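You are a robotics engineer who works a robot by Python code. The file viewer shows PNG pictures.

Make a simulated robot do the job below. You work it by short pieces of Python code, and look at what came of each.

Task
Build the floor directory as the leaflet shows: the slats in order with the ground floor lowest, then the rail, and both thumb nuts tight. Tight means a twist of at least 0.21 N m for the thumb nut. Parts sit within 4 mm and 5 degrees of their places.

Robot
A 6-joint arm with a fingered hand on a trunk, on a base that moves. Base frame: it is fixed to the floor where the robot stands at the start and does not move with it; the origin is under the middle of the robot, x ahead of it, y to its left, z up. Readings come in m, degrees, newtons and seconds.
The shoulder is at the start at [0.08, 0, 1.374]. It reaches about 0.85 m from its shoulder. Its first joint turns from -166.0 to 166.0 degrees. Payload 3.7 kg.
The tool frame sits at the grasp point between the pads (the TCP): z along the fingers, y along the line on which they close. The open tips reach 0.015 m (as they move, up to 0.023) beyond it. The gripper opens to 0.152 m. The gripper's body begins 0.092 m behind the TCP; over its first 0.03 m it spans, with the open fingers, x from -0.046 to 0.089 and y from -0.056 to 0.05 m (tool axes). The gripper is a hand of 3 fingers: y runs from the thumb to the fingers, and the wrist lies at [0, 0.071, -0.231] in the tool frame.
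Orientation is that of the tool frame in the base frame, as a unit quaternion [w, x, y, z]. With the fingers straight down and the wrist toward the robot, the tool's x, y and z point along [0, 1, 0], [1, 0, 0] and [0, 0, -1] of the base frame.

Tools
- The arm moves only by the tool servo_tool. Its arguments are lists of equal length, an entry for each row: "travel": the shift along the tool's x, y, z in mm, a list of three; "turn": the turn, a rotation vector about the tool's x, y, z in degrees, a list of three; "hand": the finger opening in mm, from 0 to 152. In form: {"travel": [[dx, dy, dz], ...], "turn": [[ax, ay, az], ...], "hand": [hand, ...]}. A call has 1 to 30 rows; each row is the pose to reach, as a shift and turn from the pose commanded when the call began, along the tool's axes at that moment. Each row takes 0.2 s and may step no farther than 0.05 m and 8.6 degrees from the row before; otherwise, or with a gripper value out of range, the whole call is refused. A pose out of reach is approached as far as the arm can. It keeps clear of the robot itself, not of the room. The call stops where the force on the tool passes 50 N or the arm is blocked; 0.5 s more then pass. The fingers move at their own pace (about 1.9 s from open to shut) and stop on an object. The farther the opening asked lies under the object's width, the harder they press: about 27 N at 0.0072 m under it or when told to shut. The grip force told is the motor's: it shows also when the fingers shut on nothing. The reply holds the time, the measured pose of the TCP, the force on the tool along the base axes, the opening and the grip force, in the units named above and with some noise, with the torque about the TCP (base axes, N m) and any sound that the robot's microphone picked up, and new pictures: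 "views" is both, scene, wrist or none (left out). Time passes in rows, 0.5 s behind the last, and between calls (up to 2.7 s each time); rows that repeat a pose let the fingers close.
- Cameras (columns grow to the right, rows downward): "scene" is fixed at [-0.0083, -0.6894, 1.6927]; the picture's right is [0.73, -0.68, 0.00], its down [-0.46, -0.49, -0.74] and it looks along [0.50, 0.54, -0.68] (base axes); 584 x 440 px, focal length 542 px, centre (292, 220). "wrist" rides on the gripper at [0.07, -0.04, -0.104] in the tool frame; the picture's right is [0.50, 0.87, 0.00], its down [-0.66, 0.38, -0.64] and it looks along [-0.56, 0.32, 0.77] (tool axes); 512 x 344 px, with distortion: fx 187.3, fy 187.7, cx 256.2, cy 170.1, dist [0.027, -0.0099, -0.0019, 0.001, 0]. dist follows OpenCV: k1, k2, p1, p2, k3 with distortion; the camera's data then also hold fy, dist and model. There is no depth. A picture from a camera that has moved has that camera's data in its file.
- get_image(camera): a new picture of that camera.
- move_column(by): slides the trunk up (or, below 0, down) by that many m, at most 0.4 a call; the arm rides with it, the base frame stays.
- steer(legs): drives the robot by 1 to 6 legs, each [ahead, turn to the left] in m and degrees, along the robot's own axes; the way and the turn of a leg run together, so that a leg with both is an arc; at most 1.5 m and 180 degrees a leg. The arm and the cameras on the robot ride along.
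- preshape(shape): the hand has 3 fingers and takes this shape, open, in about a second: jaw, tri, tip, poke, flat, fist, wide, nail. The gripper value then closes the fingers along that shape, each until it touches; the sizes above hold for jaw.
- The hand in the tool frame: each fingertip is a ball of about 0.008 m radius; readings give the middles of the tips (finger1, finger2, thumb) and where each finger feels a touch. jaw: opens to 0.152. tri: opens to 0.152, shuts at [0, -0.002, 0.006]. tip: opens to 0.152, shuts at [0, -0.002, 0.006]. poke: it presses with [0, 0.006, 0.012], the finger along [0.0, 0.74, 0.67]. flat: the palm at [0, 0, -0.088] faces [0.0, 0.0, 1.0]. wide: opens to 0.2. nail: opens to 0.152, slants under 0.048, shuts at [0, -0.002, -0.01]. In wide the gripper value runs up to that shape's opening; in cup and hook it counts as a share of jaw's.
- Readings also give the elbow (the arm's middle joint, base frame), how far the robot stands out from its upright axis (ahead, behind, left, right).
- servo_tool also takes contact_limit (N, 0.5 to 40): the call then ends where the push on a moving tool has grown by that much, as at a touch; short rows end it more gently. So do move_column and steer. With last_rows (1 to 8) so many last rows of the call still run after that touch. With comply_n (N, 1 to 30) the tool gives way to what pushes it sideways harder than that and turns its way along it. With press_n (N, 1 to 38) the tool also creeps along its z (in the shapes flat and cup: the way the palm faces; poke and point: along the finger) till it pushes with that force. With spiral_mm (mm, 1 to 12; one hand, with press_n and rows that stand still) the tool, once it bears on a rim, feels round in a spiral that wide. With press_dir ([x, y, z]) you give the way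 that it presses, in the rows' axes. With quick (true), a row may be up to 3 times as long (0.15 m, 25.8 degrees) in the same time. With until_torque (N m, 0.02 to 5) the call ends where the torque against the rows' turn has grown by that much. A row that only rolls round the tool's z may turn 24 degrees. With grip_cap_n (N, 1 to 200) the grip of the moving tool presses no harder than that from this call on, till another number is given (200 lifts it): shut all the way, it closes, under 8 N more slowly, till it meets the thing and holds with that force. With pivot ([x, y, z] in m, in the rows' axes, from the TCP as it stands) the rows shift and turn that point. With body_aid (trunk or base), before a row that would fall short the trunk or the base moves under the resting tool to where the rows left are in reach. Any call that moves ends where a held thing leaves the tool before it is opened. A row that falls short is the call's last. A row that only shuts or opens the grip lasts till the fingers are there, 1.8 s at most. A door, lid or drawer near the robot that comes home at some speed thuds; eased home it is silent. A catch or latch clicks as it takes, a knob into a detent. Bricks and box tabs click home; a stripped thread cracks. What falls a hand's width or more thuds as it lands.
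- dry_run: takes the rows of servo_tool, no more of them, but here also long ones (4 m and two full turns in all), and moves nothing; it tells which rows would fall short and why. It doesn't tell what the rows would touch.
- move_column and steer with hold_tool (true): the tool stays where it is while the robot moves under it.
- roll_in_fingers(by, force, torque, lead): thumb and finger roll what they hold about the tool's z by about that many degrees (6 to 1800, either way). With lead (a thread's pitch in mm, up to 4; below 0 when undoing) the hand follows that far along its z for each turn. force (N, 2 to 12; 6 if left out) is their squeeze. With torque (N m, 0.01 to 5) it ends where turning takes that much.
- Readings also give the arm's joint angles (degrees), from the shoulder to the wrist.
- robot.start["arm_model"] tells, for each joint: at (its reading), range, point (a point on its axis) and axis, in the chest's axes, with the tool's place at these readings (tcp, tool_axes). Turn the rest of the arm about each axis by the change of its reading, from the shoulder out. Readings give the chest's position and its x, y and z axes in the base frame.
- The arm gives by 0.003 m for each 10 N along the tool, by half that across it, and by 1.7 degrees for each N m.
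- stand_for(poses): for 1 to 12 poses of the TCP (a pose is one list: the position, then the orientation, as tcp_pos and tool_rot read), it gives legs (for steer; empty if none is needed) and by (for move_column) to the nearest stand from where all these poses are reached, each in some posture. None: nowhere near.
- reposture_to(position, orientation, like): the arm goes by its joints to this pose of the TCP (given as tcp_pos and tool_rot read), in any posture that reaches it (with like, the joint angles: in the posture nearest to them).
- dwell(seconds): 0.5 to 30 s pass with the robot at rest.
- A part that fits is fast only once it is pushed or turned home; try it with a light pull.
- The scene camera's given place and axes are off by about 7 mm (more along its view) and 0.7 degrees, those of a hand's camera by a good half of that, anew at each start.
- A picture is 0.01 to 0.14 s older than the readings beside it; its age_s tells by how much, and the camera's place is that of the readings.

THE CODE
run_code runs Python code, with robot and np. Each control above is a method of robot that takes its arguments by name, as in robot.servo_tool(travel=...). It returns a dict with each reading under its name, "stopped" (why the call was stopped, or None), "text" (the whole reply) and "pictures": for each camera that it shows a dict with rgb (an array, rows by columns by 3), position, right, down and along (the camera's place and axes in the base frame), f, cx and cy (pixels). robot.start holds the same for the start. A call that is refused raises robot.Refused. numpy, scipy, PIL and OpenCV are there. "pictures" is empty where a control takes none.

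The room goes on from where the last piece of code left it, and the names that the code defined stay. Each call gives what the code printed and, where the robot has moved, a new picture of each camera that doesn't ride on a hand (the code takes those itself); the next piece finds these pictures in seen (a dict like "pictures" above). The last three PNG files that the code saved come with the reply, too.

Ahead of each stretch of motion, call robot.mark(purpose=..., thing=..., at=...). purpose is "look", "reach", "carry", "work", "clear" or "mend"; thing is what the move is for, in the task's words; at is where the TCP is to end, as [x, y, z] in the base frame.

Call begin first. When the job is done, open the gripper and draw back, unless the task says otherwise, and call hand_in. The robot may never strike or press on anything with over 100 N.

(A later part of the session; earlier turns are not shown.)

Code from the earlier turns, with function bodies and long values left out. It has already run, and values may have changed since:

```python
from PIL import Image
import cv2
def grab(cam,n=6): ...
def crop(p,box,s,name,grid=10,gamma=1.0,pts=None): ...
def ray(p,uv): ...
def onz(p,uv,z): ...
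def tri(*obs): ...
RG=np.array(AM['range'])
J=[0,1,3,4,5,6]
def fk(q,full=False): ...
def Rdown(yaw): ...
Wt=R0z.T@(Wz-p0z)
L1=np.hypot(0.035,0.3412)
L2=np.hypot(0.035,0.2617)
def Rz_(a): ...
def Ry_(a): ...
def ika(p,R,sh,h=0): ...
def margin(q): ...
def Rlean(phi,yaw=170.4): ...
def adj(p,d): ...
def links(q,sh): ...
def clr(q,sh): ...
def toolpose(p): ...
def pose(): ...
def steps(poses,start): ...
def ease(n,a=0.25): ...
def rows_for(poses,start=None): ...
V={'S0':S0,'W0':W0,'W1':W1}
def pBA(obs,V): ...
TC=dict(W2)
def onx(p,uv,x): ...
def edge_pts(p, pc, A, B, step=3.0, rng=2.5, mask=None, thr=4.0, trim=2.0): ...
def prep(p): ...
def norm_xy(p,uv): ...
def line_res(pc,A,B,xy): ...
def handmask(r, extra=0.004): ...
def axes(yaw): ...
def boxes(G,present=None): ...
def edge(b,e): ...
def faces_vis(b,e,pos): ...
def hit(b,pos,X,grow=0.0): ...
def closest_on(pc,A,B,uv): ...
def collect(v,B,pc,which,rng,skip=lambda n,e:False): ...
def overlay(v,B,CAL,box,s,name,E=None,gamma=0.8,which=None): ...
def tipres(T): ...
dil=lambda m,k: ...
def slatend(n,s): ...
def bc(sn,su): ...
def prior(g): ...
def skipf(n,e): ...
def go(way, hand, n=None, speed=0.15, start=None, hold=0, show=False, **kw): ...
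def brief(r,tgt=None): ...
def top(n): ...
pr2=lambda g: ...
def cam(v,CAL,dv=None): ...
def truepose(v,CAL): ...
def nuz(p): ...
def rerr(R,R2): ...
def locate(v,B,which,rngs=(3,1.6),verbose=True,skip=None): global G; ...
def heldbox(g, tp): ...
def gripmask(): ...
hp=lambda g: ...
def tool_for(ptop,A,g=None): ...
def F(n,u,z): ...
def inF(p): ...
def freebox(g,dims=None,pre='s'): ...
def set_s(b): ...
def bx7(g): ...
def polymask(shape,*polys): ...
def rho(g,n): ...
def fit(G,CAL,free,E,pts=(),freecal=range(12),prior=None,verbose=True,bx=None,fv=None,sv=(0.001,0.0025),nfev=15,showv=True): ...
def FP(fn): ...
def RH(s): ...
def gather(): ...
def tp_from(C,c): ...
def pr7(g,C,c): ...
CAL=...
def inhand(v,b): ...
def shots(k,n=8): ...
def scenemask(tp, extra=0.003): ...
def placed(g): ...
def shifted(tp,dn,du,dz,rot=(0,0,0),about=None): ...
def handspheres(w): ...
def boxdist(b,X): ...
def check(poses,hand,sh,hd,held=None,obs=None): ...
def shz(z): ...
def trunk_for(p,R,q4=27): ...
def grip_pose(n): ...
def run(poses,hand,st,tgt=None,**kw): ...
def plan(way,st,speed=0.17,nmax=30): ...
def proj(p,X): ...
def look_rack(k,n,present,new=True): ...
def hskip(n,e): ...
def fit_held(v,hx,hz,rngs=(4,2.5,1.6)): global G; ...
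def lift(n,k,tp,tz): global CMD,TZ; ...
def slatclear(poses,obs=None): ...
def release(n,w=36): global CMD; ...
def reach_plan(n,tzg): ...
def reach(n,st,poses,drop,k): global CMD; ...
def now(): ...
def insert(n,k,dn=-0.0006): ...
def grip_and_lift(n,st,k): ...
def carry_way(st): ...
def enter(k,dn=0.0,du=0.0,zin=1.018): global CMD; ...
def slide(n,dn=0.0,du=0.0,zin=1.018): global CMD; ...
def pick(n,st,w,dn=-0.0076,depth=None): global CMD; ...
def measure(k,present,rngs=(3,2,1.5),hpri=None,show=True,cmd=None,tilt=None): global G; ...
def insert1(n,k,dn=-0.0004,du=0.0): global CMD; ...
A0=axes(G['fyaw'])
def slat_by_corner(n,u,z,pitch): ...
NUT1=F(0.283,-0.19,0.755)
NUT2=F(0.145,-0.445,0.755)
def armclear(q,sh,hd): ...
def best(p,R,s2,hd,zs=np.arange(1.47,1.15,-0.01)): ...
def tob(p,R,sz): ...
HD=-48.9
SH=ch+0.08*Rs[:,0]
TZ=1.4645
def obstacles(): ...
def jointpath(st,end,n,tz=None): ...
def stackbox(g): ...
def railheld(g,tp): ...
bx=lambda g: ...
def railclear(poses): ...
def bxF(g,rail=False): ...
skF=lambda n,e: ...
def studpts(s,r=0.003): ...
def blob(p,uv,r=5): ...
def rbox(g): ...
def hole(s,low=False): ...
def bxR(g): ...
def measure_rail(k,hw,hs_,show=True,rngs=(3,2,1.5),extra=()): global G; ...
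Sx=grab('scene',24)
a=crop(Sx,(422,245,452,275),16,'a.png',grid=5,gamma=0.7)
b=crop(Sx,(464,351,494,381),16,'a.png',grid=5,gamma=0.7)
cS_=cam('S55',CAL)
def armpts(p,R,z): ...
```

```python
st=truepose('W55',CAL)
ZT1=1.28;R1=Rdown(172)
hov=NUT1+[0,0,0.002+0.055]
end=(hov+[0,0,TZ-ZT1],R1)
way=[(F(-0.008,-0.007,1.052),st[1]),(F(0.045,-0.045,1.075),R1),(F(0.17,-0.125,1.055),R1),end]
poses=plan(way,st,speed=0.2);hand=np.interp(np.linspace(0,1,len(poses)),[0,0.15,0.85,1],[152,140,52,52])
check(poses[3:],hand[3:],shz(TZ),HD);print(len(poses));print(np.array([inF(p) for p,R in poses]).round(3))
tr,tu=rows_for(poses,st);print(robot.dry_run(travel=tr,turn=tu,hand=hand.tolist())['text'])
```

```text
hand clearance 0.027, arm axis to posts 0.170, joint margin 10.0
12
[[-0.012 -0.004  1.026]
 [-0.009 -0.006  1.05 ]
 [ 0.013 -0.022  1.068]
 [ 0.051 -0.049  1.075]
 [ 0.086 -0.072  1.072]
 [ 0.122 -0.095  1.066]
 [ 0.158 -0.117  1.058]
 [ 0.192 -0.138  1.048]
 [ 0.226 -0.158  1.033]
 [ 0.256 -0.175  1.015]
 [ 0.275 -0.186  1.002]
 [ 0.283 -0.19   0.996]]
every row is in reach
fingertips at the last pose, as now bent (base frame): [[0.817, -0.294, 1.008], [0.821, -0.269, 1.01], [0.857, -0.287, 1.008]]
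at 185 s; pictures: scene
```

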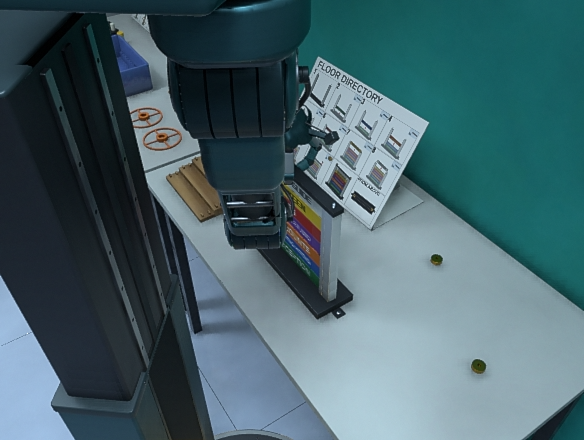

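```python
robot.mark(purpose='clear',thing='rail',at=[round(float(x),4) for x in st[0]])
r=robot.preshape(shape='tip');brief(r)
shots(56,4)
st=truepose('W56',CAL)
crop(V['W56'],(0,0,512,344),2.5,'a.png',grid=40)
```

```text
t 186.3 stop None F [-0.3, 0.0, 0.6] M [0.0, -0.01, -0.01] w 0.1468 ff 0.1 tips [[0.071, 0.0415, 0.0066], [-0.0709, 0.0411, 0.0075], [0.0001, -0.0818, 0.0065]] q [-98.1, 20.1, 0.0, 97.1, -32.1, -94.7, -129.8] trunk 1.4643
  pose [ 0.5692 -0.0492  1.0127] read [0.5687, -0.0476, 1.0124]
at 186 s; pictures: scene, a.png
```

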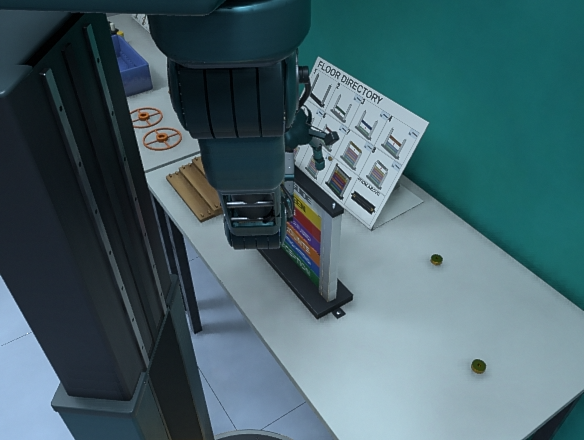

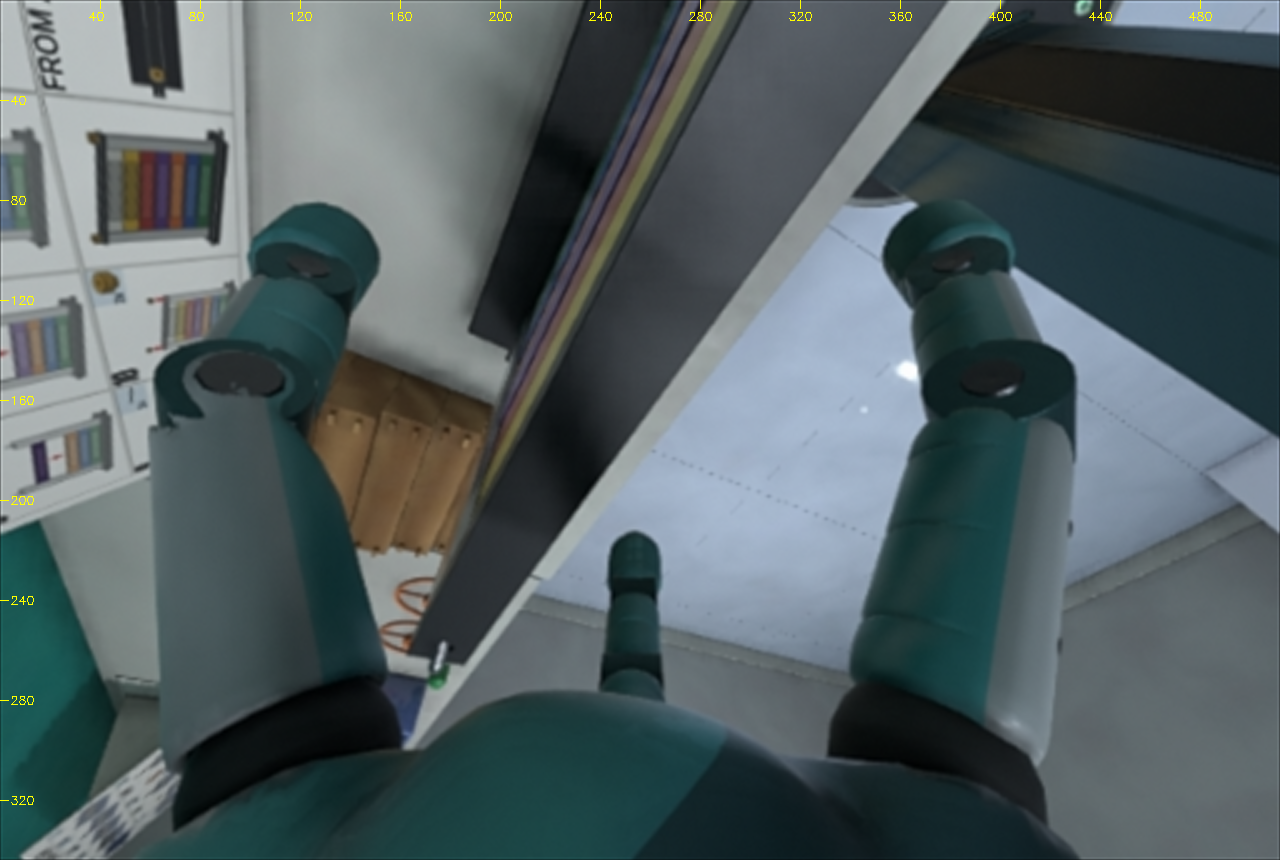

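```python
robot.mark(purpose='reach',thing='thumb nut',at=[round(float(x),4) for x in NUT1+[0,0,0.002]])
poses=plan(way,st,speed=0.2);hand=np.interp(np.linspace(0,1,len(poses)),[0,0.15,0.85,1],[148,140,52,52])
r=run(poses,hand,st)
TZ=r['chest position'][2];shots(57,4)
p,R=truepose('W57',CAL);print(inF(p),TZ)
crop(V['W57'],(0,0,512,344),2.5,'a.png',grid=40,pts=proj(cam('W57',CAL),NUT1))
q,P=armpts(p,R,TZ);print(q,np.array([inF(x) for x in P]).round(3),inF(np.array(r['elbow'])))
```

```text
t 189.2 stop None F [0.0, 0.2, -0.6] M [0.01, -0.02, 0.0] w 0.0523 ff 0.0 tips [[0.0291, 0.0174, 0.0052], [-0.0287, 0.0175, 0.0061], [-0.0006, -0.035, 0.0061]] q [-56.3, 41.4, 0.0, 55.6, -11.6, -58.6, -161.8] trunk 1.4643
  pose [ 0.8278 -0.2833  0.9985] read [0.8267, -0.2839, 0.9988] err mm (n,u,z) [-0.5  -0.22  2.02] rot [ 0.05  0.08 -0.2 ]
[ 0.2825 -0.1902  0.9985] 1.4643
[ -56.1081   41.8084    0.       54.9089  -11.4865  -58.3365 -161.9491] [[-0.283 -0.345  1.563]
 [-0.283 -0.345  1.464]
 [-0.04  -0.27   1.233]
 [ 0.043 -0.245  1.208]
 [ 0.212 -0.193  1.229]
 [ 0.257 -0.191  1.175]] [-0.0433 -0.2686  1.2319]
at 189 s; pictures: scene, a.png
```

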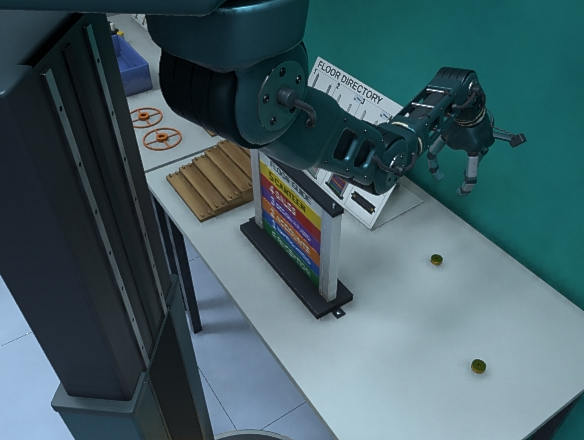

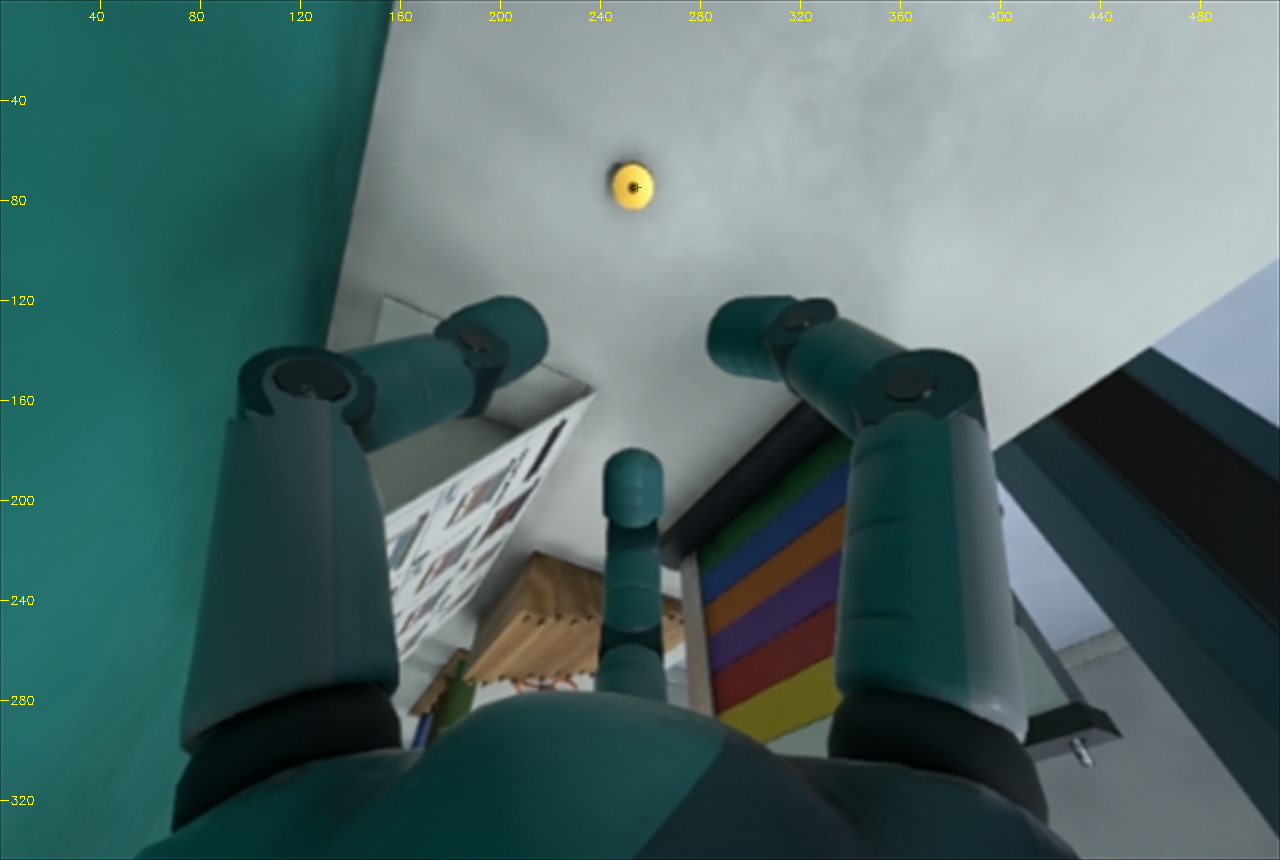

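```python
q55,P55=armpts(*truepose('W55',CAL),1.4643);c=cam('S55',CAL)
for x in P55[1:5]:
    d=(x-c['position'])@c['along'];print(inF(x).round(3),proj(c,x).round(0),'mm/px %.2f'%(d/542*1000))
crop(V['S55'],(150,0,350,270),4,'a.png',grid=20,gamma=0.7,pts=proj(c,P55[1:]))
crop(V['S57'],(140,0,540,330),3,'b.png',grid=20,gamma=0.7,pts=proj(c,P[1:]))
```

```text
[-0.283 -0.345  1.464] [[235.  76.]] mm/px 0.88
[-0.204 -0.216  1.156] [[256. 217.]] mm/px 1.47
[-0.157 -0.139  1.164] [[256. 175.]] mm/px 1.58
[-0.075 -0.004  1.246] [[255.  79.]] mm/px 1.69
at 189 s; pictures: a.png, b.png
```

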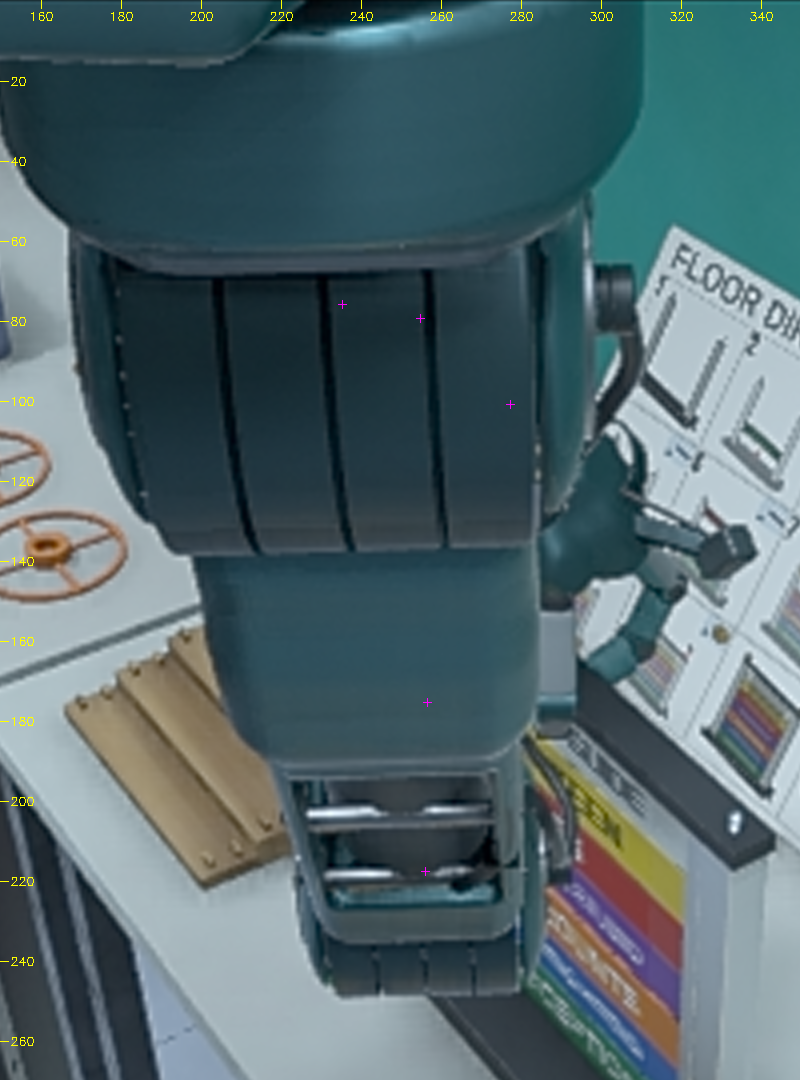

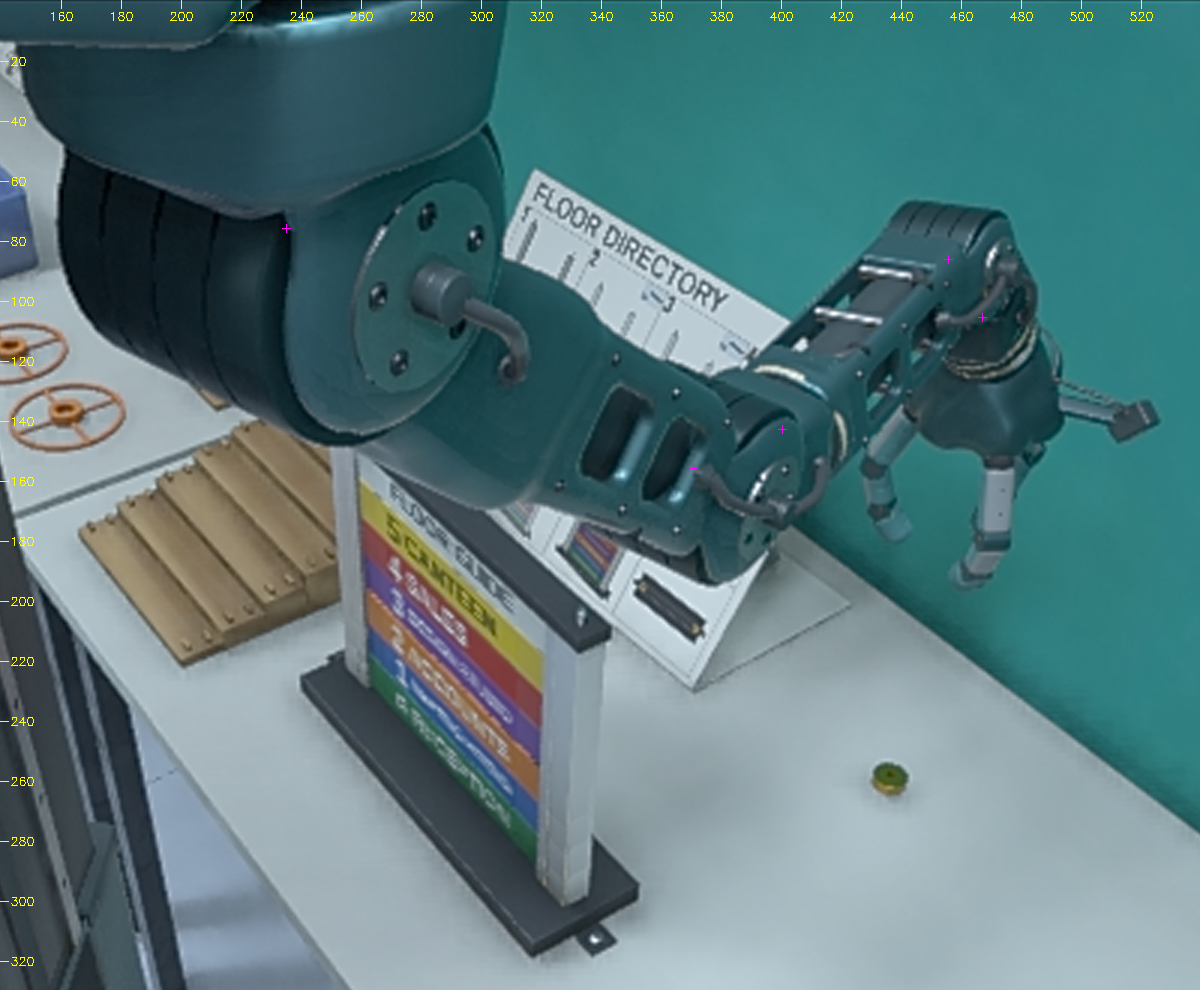

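```python
r=robot.move_column(by=-0.19);brief(r);TZ=r['chest position'][2]
shots(58,10)
p,R=truepose('W58',CAL);print(inF(p),TZ)
uv=proj(cam('W58',CAL),NUT1)[0];print(uv)
x,y=int(uv[0]),int(uv[1])
crop(V['W58'],(x-30,y-30,x+30,y+30),16,'a.png',grid=5,pts=[uv])
```

```text
t 192.1 stop None F [-0.2, 0.0, -0.8] M [0.03, -0.02, -0.01] w 0.0512 ff 0.0 tips [[0.0294, 0.0177, 0.0066], [-0.0287, 0.0175, 0.0061], [-0.0005, -0.0335, 0.0067]] q [-56.3, 41.3, 0.0, 55.7, -11.7, -58.5, -161.8] trunk 1.2745
  pose [ 0.8278 -0.2835  0.8089] read [0.8258, -0.2836, 0.8093] 
[ 0.2825 -0.1904  0.8089] 1.2745
[252.5193 126.8899]
at 192 s; pictures: scene, a.png
```

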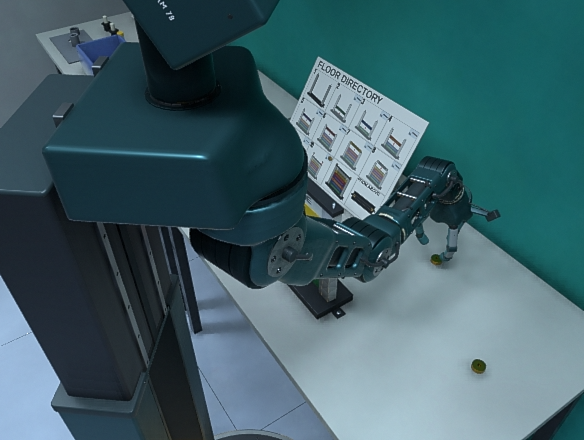

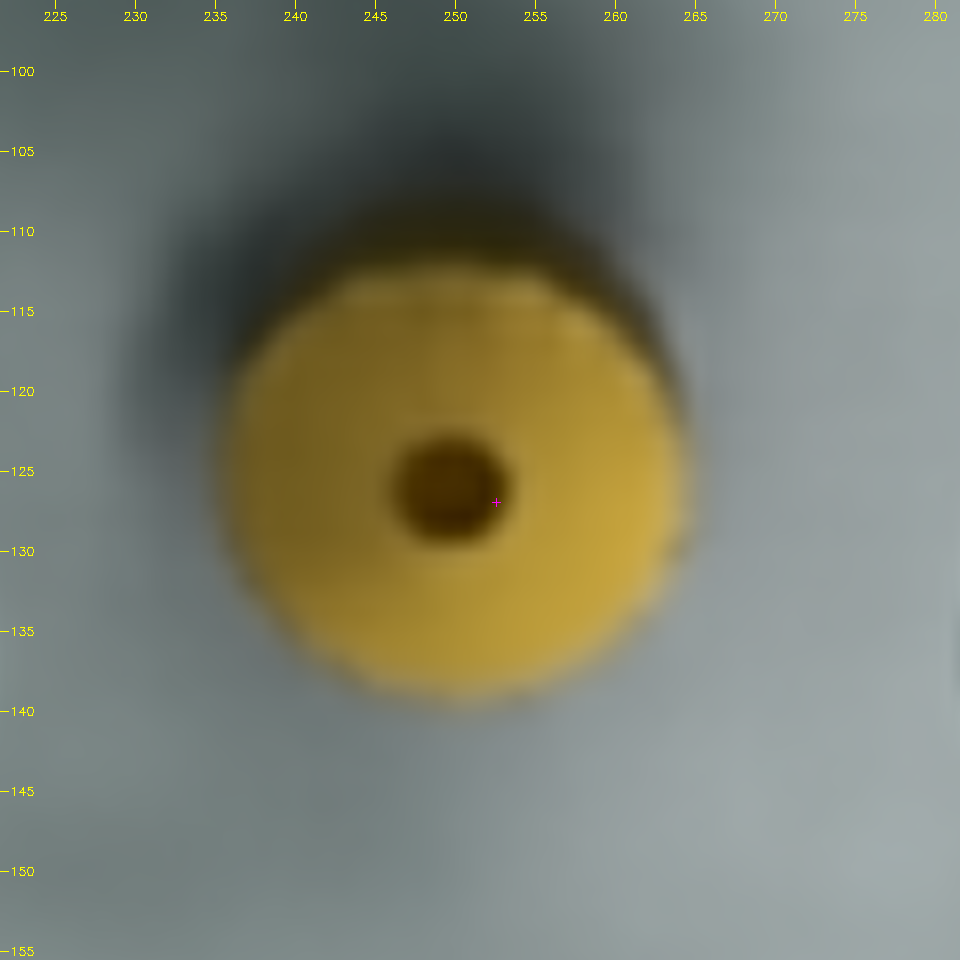

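```python
h58=np.array([249.85,126.15]);h57=blob(V['W57'],(253.2,75),4);print(h57,blob(V['W58'],h58,6))
hs=np.array([436.5,257.7])
c57,c58,cs=cam('W57',CAL),cam('W58',CAL),cam('S55',CAL)
for nm,obs in (('57+58',[(c57,h57),(c58,h58)]),('S+58',[(cs,hs),(c58,h58)]),('all',[(c57,h57),(cs,hs),(c58,h58)])):
    X,e=tri(*obs);print(nm,inF(X).round(4),np.round(e,4))
for z in (0.75,0.755,0.76):
    X=onz(c58,h58,z);a=onz(c58,(235.1,125.8),z);b=onz(c58,(264.6,126.2),z);t=onz(c58,(249.9,111.8),z);bt=onz(c58,(250,139.5),z)
    print(z,inF(X).round(4),'dia',np.linalg.norm(a-b).round(4),np.linalg.norm(t-bt).round(4),'hole',np.linalg.norm(onz(c58,(246.1,126.1),z)-onz(c58,(253.6,126.1),z)).round(4), 'scene', inF(onz(cs,hs,z)).round(4))
def circ(c,r,n=60,A=np.eye(3)):
    t=np.linspace(0,2*np.pi,n);return c+r*(np.cos(t)[:,None]*A[:,0]+np.sin(t)[:,None]*A[:,1])
def ovl(v,curves,box,s,name,gamma=0.8,pc=None):
    b=crop(V[v],box,s,name,grid=5 if s>10 else 10,gamma=gamma);pc=pc or cam(v,CAL)
    for X in curves:
        uv=(proj(pc,X)-box[:2]+0.5)*s-0.5;cv2.polylines(b,[(uv*16).astype(np.int32)],False,(0,255,255),1,cv2.LINE_AA,4)
    Image.fromarray(b).save(name);return b
X=onz(c58,h58,0.755)
cv=[circ(X,0.0142),circ(X,0.0036),circ(X-[0,0,0.009],0.0142)]
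a=ovl('W58',cv,np.array((228,100,272,144)),16,'a.png',0.55);b=ovl('S55',cv,np.array((426,248,448,270)),32,'a.png')
Image.fromarray(np.concatenate([a,b],1)).save('a.png')
```

```text
[252.624   74.5985] [249.6314 126.1791]
57+58 [ 0.2848 -0.1875  0.7512] [0.0002 0.0002]
S+58 [ 0.2849 -0.188   0.7528] [0.0003 0.0003]
all [ 0.2851 -0.1879  0.7526] [0.0002 0.0003 0.0004]
0.75 [ 0.2844 -0.1871  0.75  ] dia 0.0282 0.0287 hole 0.0072 scene [ 0.2873 -0.186   0.75  ]
0.755 [ 0.2855 -0.1894  0.755 ] dia 0.0274 0.0278 hole 0.007 scene [ 0.2832 -0.1889  0.755 ]
0.76 [ 0.2866 -0.1916  0.76  ] dia 0.0265 0.027 hole 0.0068 scene [ 0.2792 -0.1918  0.76  ]
at 192 s; pictures: a.png
```

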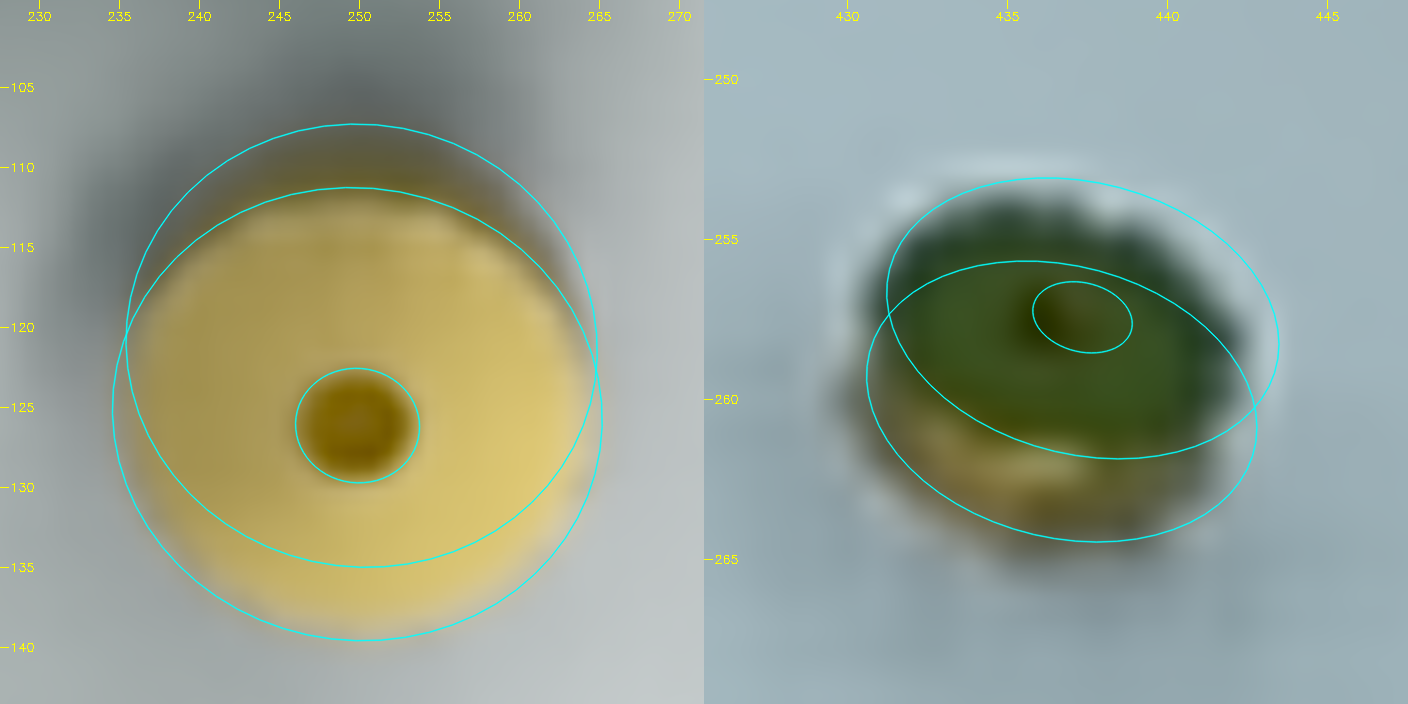

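```python
NUT1=tri((c57,h57),(cs,hs),(c58,h58))[0];NUT1=onz(c58,h58,0.7525);print(inF(NUT1))
st=truepose('W58',CAL)
tgt=np.r_[NUT1[:2],0.7605]
robot.mark(purpose='reach',thing='thumb nut',at=[round(float(x),4) for x in np.r_[NUT1[:2],0.7555]])
poses=go([(tgt+[0,0,0.02],R1),(tgt,R1)],0,n=5,start=st,show=True)[0]
r=run(poses,[48,44,42,42,42],st)
shots(59,8);p,R=truepose('W59',CAL);print(inF(p))
c59=cam('W59',CAL);uv=proj(c59,NUT1)[0];x,y=int(uv[0]),int(uv[1])
ovl('W59',[circ(NUT1,0.014),circ(NUT1,0.0035),circ(NUT1-[0,0,0.008],0.014)],np.array((x-50,y-45,x+50,y+45)),11,'a.png',0.6)
```

```text
[ 0.2849 -0.1882  0.7525]
t 193.3 stop None F [0.2, -0.5, 0.3] M [0.0, 0.03, 0.01] w 0.0414 ff 0.1 tips [[0.0253, 0.014, 0.0062], [-0.0257, 0.0149, 0.0054], [0.0003, -0.0288, 0.0063]] q [-56.5, 44.0, 0.0, 39.4, -13.8, -45.4, -158.4] trunk 1.2744
  pose [ 0.8291 -0.2819  0.7585] read [0.8289, -0.2823, 0.7589] err mm (n,u,z) [-1.38 -0.37 -1.95] rot [0.01 0.18 0.26]
[ 0.2836 -0.1886  0.7585]
at 193 s; pictures: scene, a.png
```

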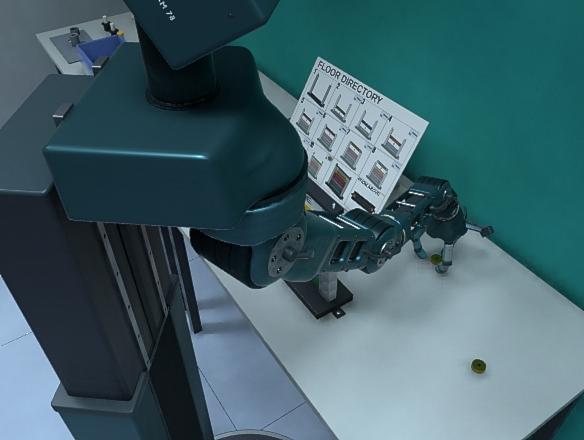

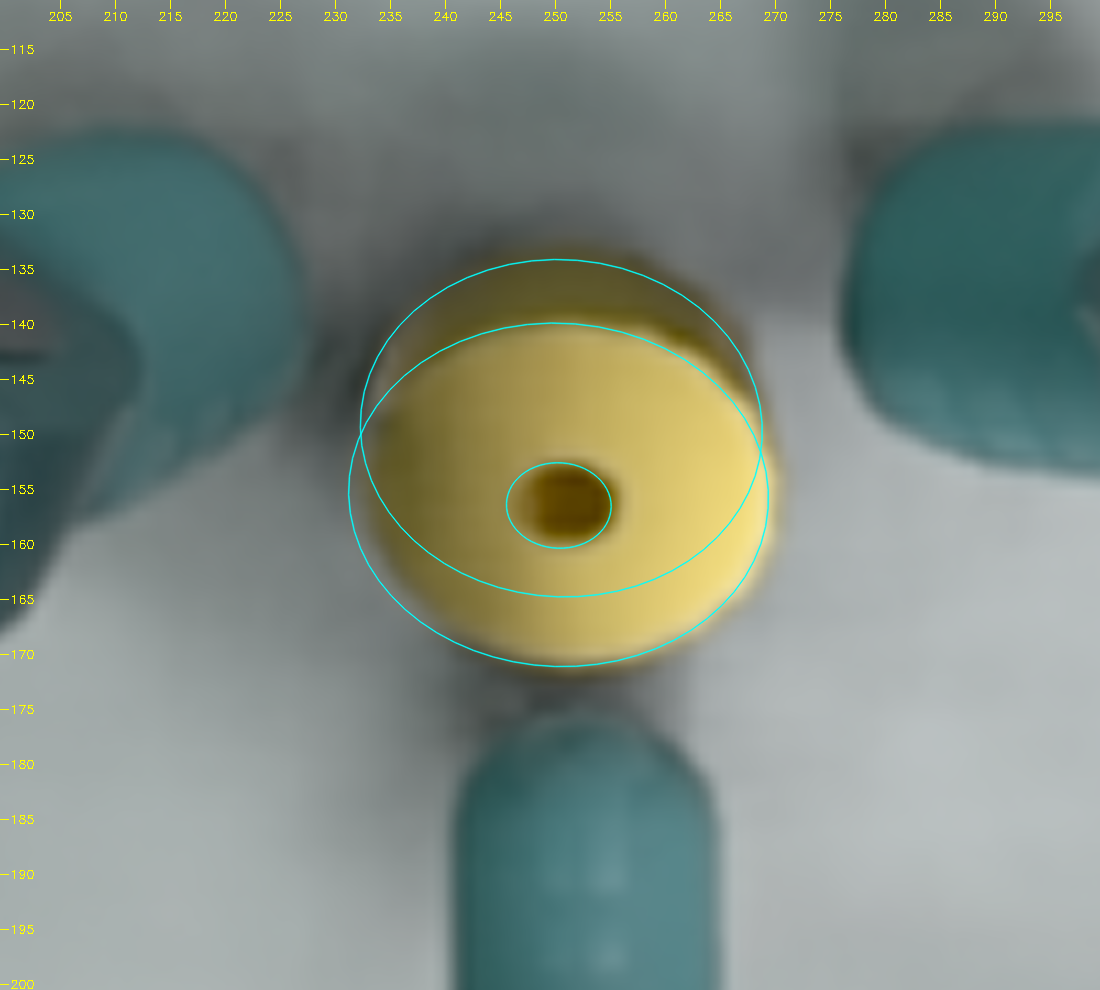

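```python
X=onz(c59,(251.0,156.2),0.7525);st=truepose('W59',CAL);print('nut in tool',(st[1].T@(X-st[0])*1000).round(2), inF(X))
tgt=(np.r_[X[:2],0.7555],R1)
mid=((st[0]+tgt[0])/2,R1)
r=run([mid,tgt,tgt,tgt,tgt,tgt,tgt],[40,36,0,0,0,0,0],st,grip_cap_n=12)
shots(60,8);p,R=truepose('W60',CAL);print(inF(p))
c60=cam('W60',CAL)
ovl('W60',[circ(X,0.014),circ(X,0.0035),circ(X-[0,0,0.009],0.014)],np.array((x-50,y+25-45,x+50,y+25+45)) if False else np.array((200,112,300,202)),11,'a.png',0.6)
```

```text
nut in tool [ 0.19 -1.1   6.04] [ 0.2846 -0.1887  0.7525]
t 196.0 stop None F [0.2, 0.2, 0.4] M [-0.02, -0.01, 0.01] w 0.0223 ff 11.9 tips [[0.0169, 0.0108, 0.0043], [-0.0172, 0.0095, 0.0059], [0.0001, -0.018, 0.0051]] q [-56.4, 45.0, 0.0, 36.7, -14.2, -43.6, -157.9] trunk 1.2744
  > mean force: [0.07, -0.36, -0.1]
  > touch: [[0.0121, 0.0054, 0.006], [-0.0121, 0.0054, 0.0063], [0.0005, -0.0129, 0.0057]]
  pose [ 0.8324 -0.2817  0.7568] read [0.8309, -0.2816, 0.7567] err mm (n,u,z) [2.14 0.91 1.33] rot [0.09 0.02 0.26]
[ 0.2868 -0.1878  0.7568]
at 196 s; pictures: scene, a.png
```

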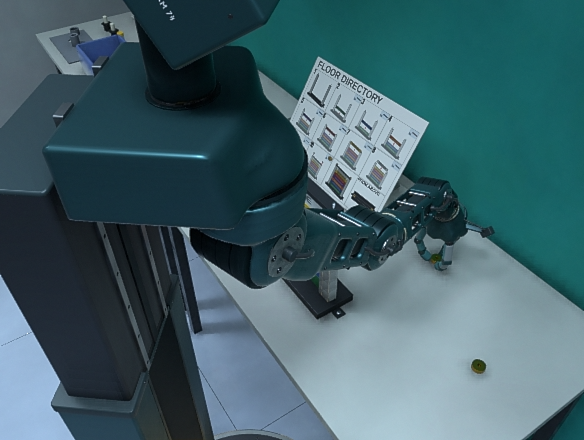

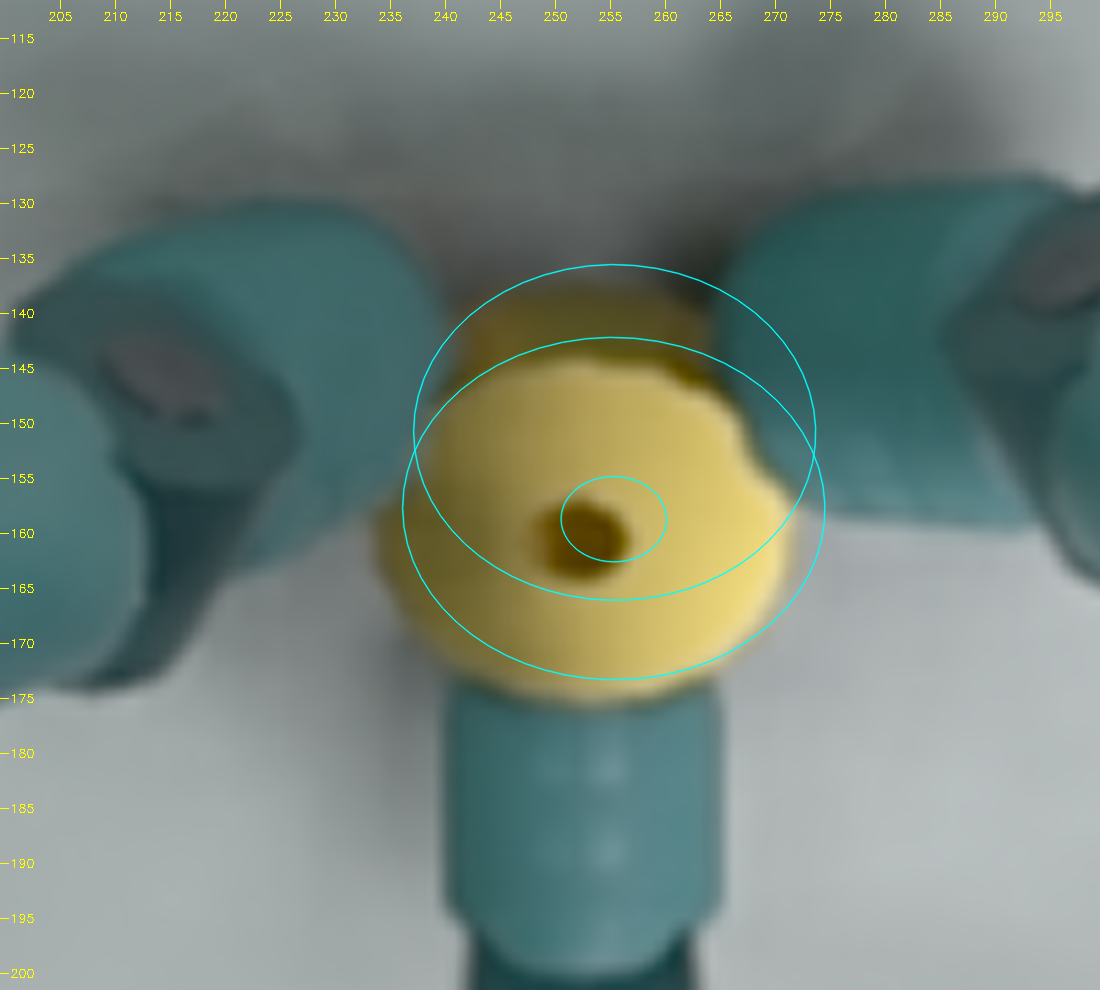

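```python
TCc=adj(TC,CAL[6:12])
def intool(uv,z):
    o,d=ray(TCc,uv);return o+d*(z-o[2])/d[2]
for z in (0.002,0.003,0.004,0.005):
    print(z,(intool((252.3,160.6),z)*1000).round(2),'dia',np.linalg.norm(intool((233.3,160.2),z)-intool((271.3,160.4),z)).round(4),np.linalg.norm(intool((252.2,144.1),z)-intool((252.4,175.6),z)).round(4))
z=0.006;print('before',np.linalg.norm(intool((232.3,155.6),z)-intool((269.9,156),z)).round(4),np.linalg.norm(intool((251,139.9),z)-intool((251.1,171.3),z)).round(4))
print(r['text'])
```

```text
0.002 [-0.17  0.27  2.  ] dia 0.0274 0.0282
0.003 [-0.83  0.62  3.  ] dia 0.0276 0.0285
0.004 [-1.49  0.97  4.  ] dia 0.0279 0.0287
0.005 [-2.16  1.31  5.  ] dia 0.0281 0.029
before 0.0275 0.0281
clock: 196.0
tcp_pos: [0.8309, -0.2816, 0.7567]
tool_rot: [-0.001, -0.657, 0.754, 0.0]
ft_force: [0.2, 0.2, 0.4]
mean force: [0.07, -0.36, -0.1]
moment: [-0.02, -0.01, 0.01]
gripper_width: 0.0223
finger_force: 11.9
shape: tip
fingertips: [[0.0169, 0.0108, 0.0043], [-0.0172, 0.0095, 0.0059], [0.0001, -0.018, 0.0051]]
touch: [[0.0121, 0.0054, 0.006], [-0.0121, 0.0054, 0.0063], [0.0005, -0.0129, 0.0057]]
joint angles: [-56.4, 45.0, 0.0, 36.7, -14.2, -43.6, -157.9]
elbow: [0.5061, -0.305, 1.0595]
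joints allow a turn about the tool's z of: [20.0, 0.0]
trunk travel left (down, up): [-0.635, 0.205]
robot x, y, heading: [0.191, -0.2795, -48.7]
stands out: [0.527, 0.268, 0.533, 0.304]
chest position: [0.1919, -0.2794, 1.2744]
chest axes: [[0.6564, -0.7544, -0.0001], [0.7544, 0.6564, -0.0002], [0.0002, 0.0001, 1.0]]
at 196 s; pictures: none, as the robot has not moved
```

```python
for nm,u in(('L',0.1423),('R',-0.1423)):
  for tz in (1.478,1.46,1.44,1.42,1.40):
    ok=[]
    for psi in range(40,260,10):
        good=True
        for z in (1.038,1.06):
            s=ika(F(0,u,z),Rdown(psi),shz(tz),HD)
            if s is None or margin(s[0])<3:good=False
        if good:ok.append(psi)
    s=ika(F(0,u,1.04),Rdown(170),shz(tz),HD)
    print(nm,tz,ok,s[0][J].round(0),round(armclear(s[0],shz(tz),HD),3))
for psi in (140,150,160,170,180,190):
    for u in (0.1423,-0.1423):
        s=ika(F(0,u,1.045),Rdown(psi),shz(1.47),HD);print(psi,u,None if s is None else s[0][J].round(0))
```

```text
L 1.478 [140, 150, 160, 170, 180, 190, 200, 210, 220, 240, 250] [-106.   45.   54.  -36.  -83. -114.] 0.235
L 1.46 [140, 150, 160, 170, 180, 190, 200, 210, 250] [-106.   46.   57.  -36.  -86. -116.] 0.229
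L 1.44 [130, 140, 150, 160, 170, 180, 190, 200, 210, 250] [-106.   46.   61.  -36.  -89. -118.] 0.219
L 1.42 [130, 140, 150, 160, 170, 180, 190, 200, 210, 250] [-106.   47.   63.  -36.  -91. -121.] 0.21
L 1.4 [120, 130, 140, 150, 160, 170, 180, 190, 200, 210, 250] [-106.   48.   65.  -36.  -94. -122.] 0.201
R 1.478 [150, 160, 170, 180, 190, 220, 230, 240, 250] [ -83.    5.  122.  -27.  -95. -146.] 0.209
R 1.46 [150, 160, 170, 180, 190, 220, 230, 240, 250] [ -83.    6.  125.  -27.  -99. -148.] 0.201
R 1.44 [160, 170, 180, 190, 220, 230, 240, 250] [ -83.    9.  127.  -27. -103. -150.] 0.19
R 1.42 [170, 180, 190, 230, 240] [ -83.   11.  129.  -28. -107. -152.] 0.179
R 1.4 [] [ -83.   14.  131.  -28. -111. -155.] 0.166
140 0.1423 [-106.   57.   31.  -40.  -94.  -84.]
140 -0.1423 [ -86.   11.  118.  -42. -111. -125.]
150 0.1423 [-106.   52.   42.  -40.  -92.  -95.]
150 -0.1423 [ -85.    9.  120.  -38. -106. -132.]
160 0.1423 [-106.   49.   50.  -39.  -88. -106.]
160 -0.1423 [ -84.    7.  122.  -33. -102. -140.]
170 0.1423 [-106.   45.   56.  -36.  -85. -116.]
170 -0.1423 [ -83.    6.  124.  -27.  -98. -148.]
180 0.1423 [-105.   43.   61.  -33.  -81. -126.]
180 -0.1423 [ -81.    5.  126.  -20.  -95. -156.]
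190 0.1423 [-104.   41.   66.  -28.  -77. -136.]
190 -0.1423 [ -79.    4.  127.  -12.  -92. -165.]
at 196 s; pictures: none, as the robot has not moved
```

```python
RL=Rdown(185);SL=F(0,0.1423,1.0322)
robot.mark(purpose='carry',thing='thumb nut',at=[round(float(x),4) for x in SL+[0,0,0.012]])
r=robot.move_column(by=0.186);brief(r);TZ=r['chest position'][2]
shots(61,3);st=truepose('W61',CAL)
way=[(F(0.2,-0.1,1.02),Rdown(175)),(F(0.08,0.05,1.085),Rdown(181)),(SL+[0,0,0.05],RL)]
poses=plan(way,st,speed=0.2);check(poses,[24]*len(poses),shz(TZ),HD);print(len(poses));print(np.array([inF(p) for p,R in poses]).round(3))
tr,tu=rows_for(poses,st);print(robot.dry_run(travel=tr,turn=tu,hand=[0]*len(poses))['text'])
crop(V['W61'],(200,112,300,202),11,'a.png',gamma=0.7)
```

```text
t 199.0 stop None F [0.1, 0.5, -0.8] M [0.01, -0.04, 0.01] w 0.0223 ff 11.7 tips [[0.0169, 0.0108, 0.0043], [-0.0172, 0.0095, 0.0059], [0.0001, -0.018, 0.0051]] q [-56.4, 44.9, 0.0, 37.2, -14.1, -43.9, -158.1] trunk 1.4597
  > touch: [[0.0115, 0.0068, 0.006], [-0.0119, 0.0065, 0.0061], [-0.0007, -0.0128, 0.0061]]
  pose [ 0.8317 -0.2821  0.9423] read [0.8314, -0.2823, 0.9405] 
hand clearance 0.035, arm axis to posts 0.162, joint margin 13.0
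13
[[ 0.28  -0.182  0.949]
 [ 0.265 -0.168  0.964]
 [ 0.242 -0.145  0.986]
 [ 0.215 -0.117  1.009]
 [ 0.188 -0.086  1.029]
 [ 0.161 -0.053  1.049]
 [ 0.134 -0.019  1.067]
 [ 0.107  0.016  1.08 ]
 [ 0.079  0.051  1.085]
 [ 0.05   0.086  1.085]
 [ 0.024  0.115  1.084]
 [ 0.007  0.134  1.083]
 [-0.     0.142  1.082]]
every row is in reach
fingertips at the last pose, as now bent (base frame): [[0.598, 0.077, 1.074], [0.595, 0.111, 1.073], [0.625, 0.096, 1.073]]
at 199 s; pictures: scene, a.png
```

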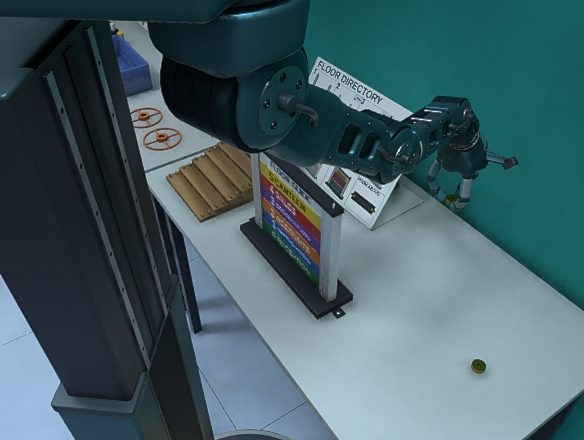

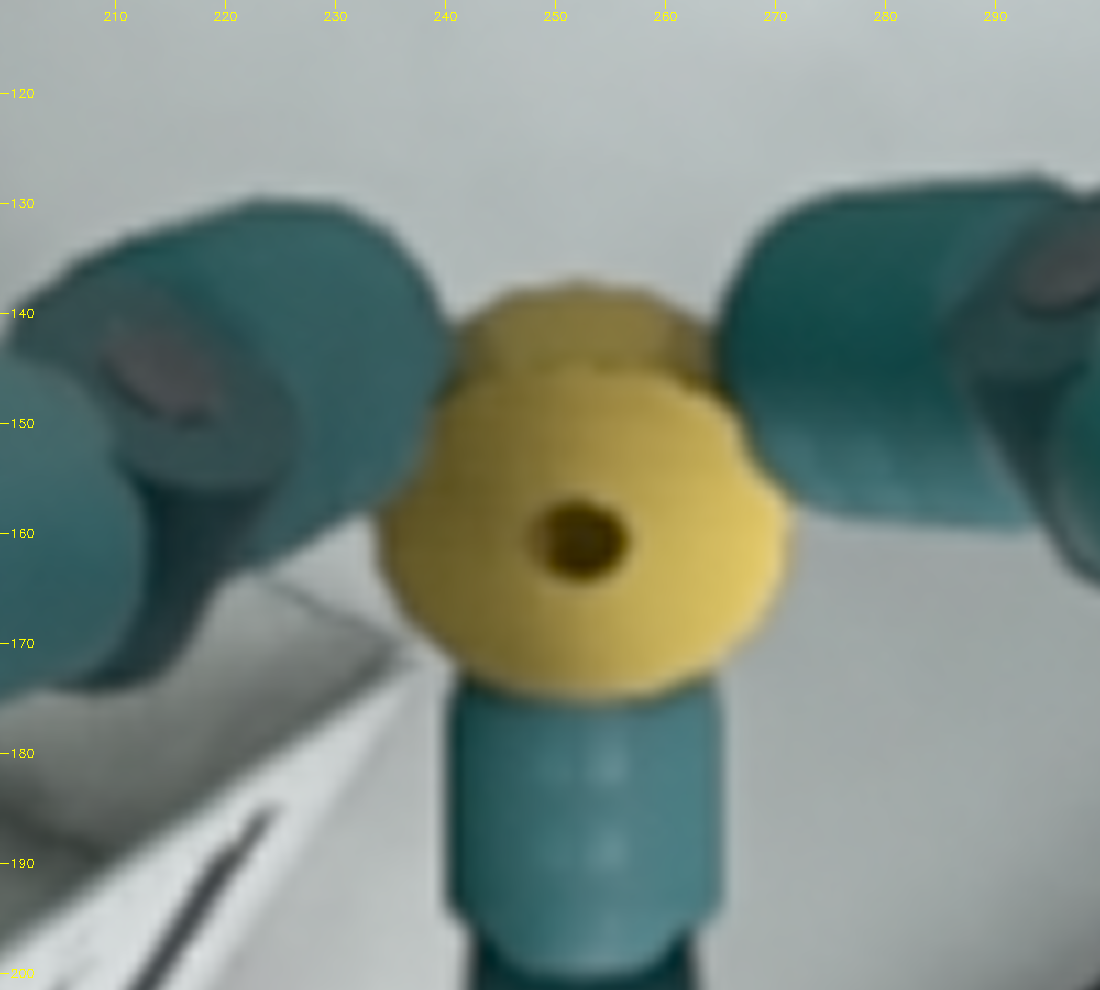

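```python
r=run(poses,[0]*len(poses),st)
shots(62,12);p,R=truepose('W62',CAL);print(inF(p))
c62=cam('W62',CAL)
ovl('W62',[circ(SL,0.003),circ(SL-[0,0,0.0084],0.0036)],np.array((200,100,300,190)),11,'a.png',0.7)
crop(V['W62'],(0,0,512,344),2.5,'b.png',grid=40)
```

```text
t 202.0 stop None F [0.2, -0.1, -0.7] M [-0.02, -0.01, 0.0] w 0.0223 ff 11.9 tips [[0.0161, 0.0099, 0.0049], [-0.0172, 0.0095, 0.0059], [0.0001, -0.018, 0.0051]] q [-104.9, 44.8, 0.0, 66.7, -30.6, -84.9, -133.7] trunk 1.4597
  > touch: [[0.0123, 0.0055, 0.0054], [-0.0119, 0.0057, 0.0072], [0.0, -0.0124, 0.0062]]
  pose [0.6104 0.0956 1.0745] read [0.608, 0.0965, 1.0748] err mm (n,u,z) [ 3.34  3.44 -7.69] rot [-0.55 -0.14 -0.24]
[0.0033 0.1457 1.0745]
at 202 s; pictures: scene, a.png, b.png
```

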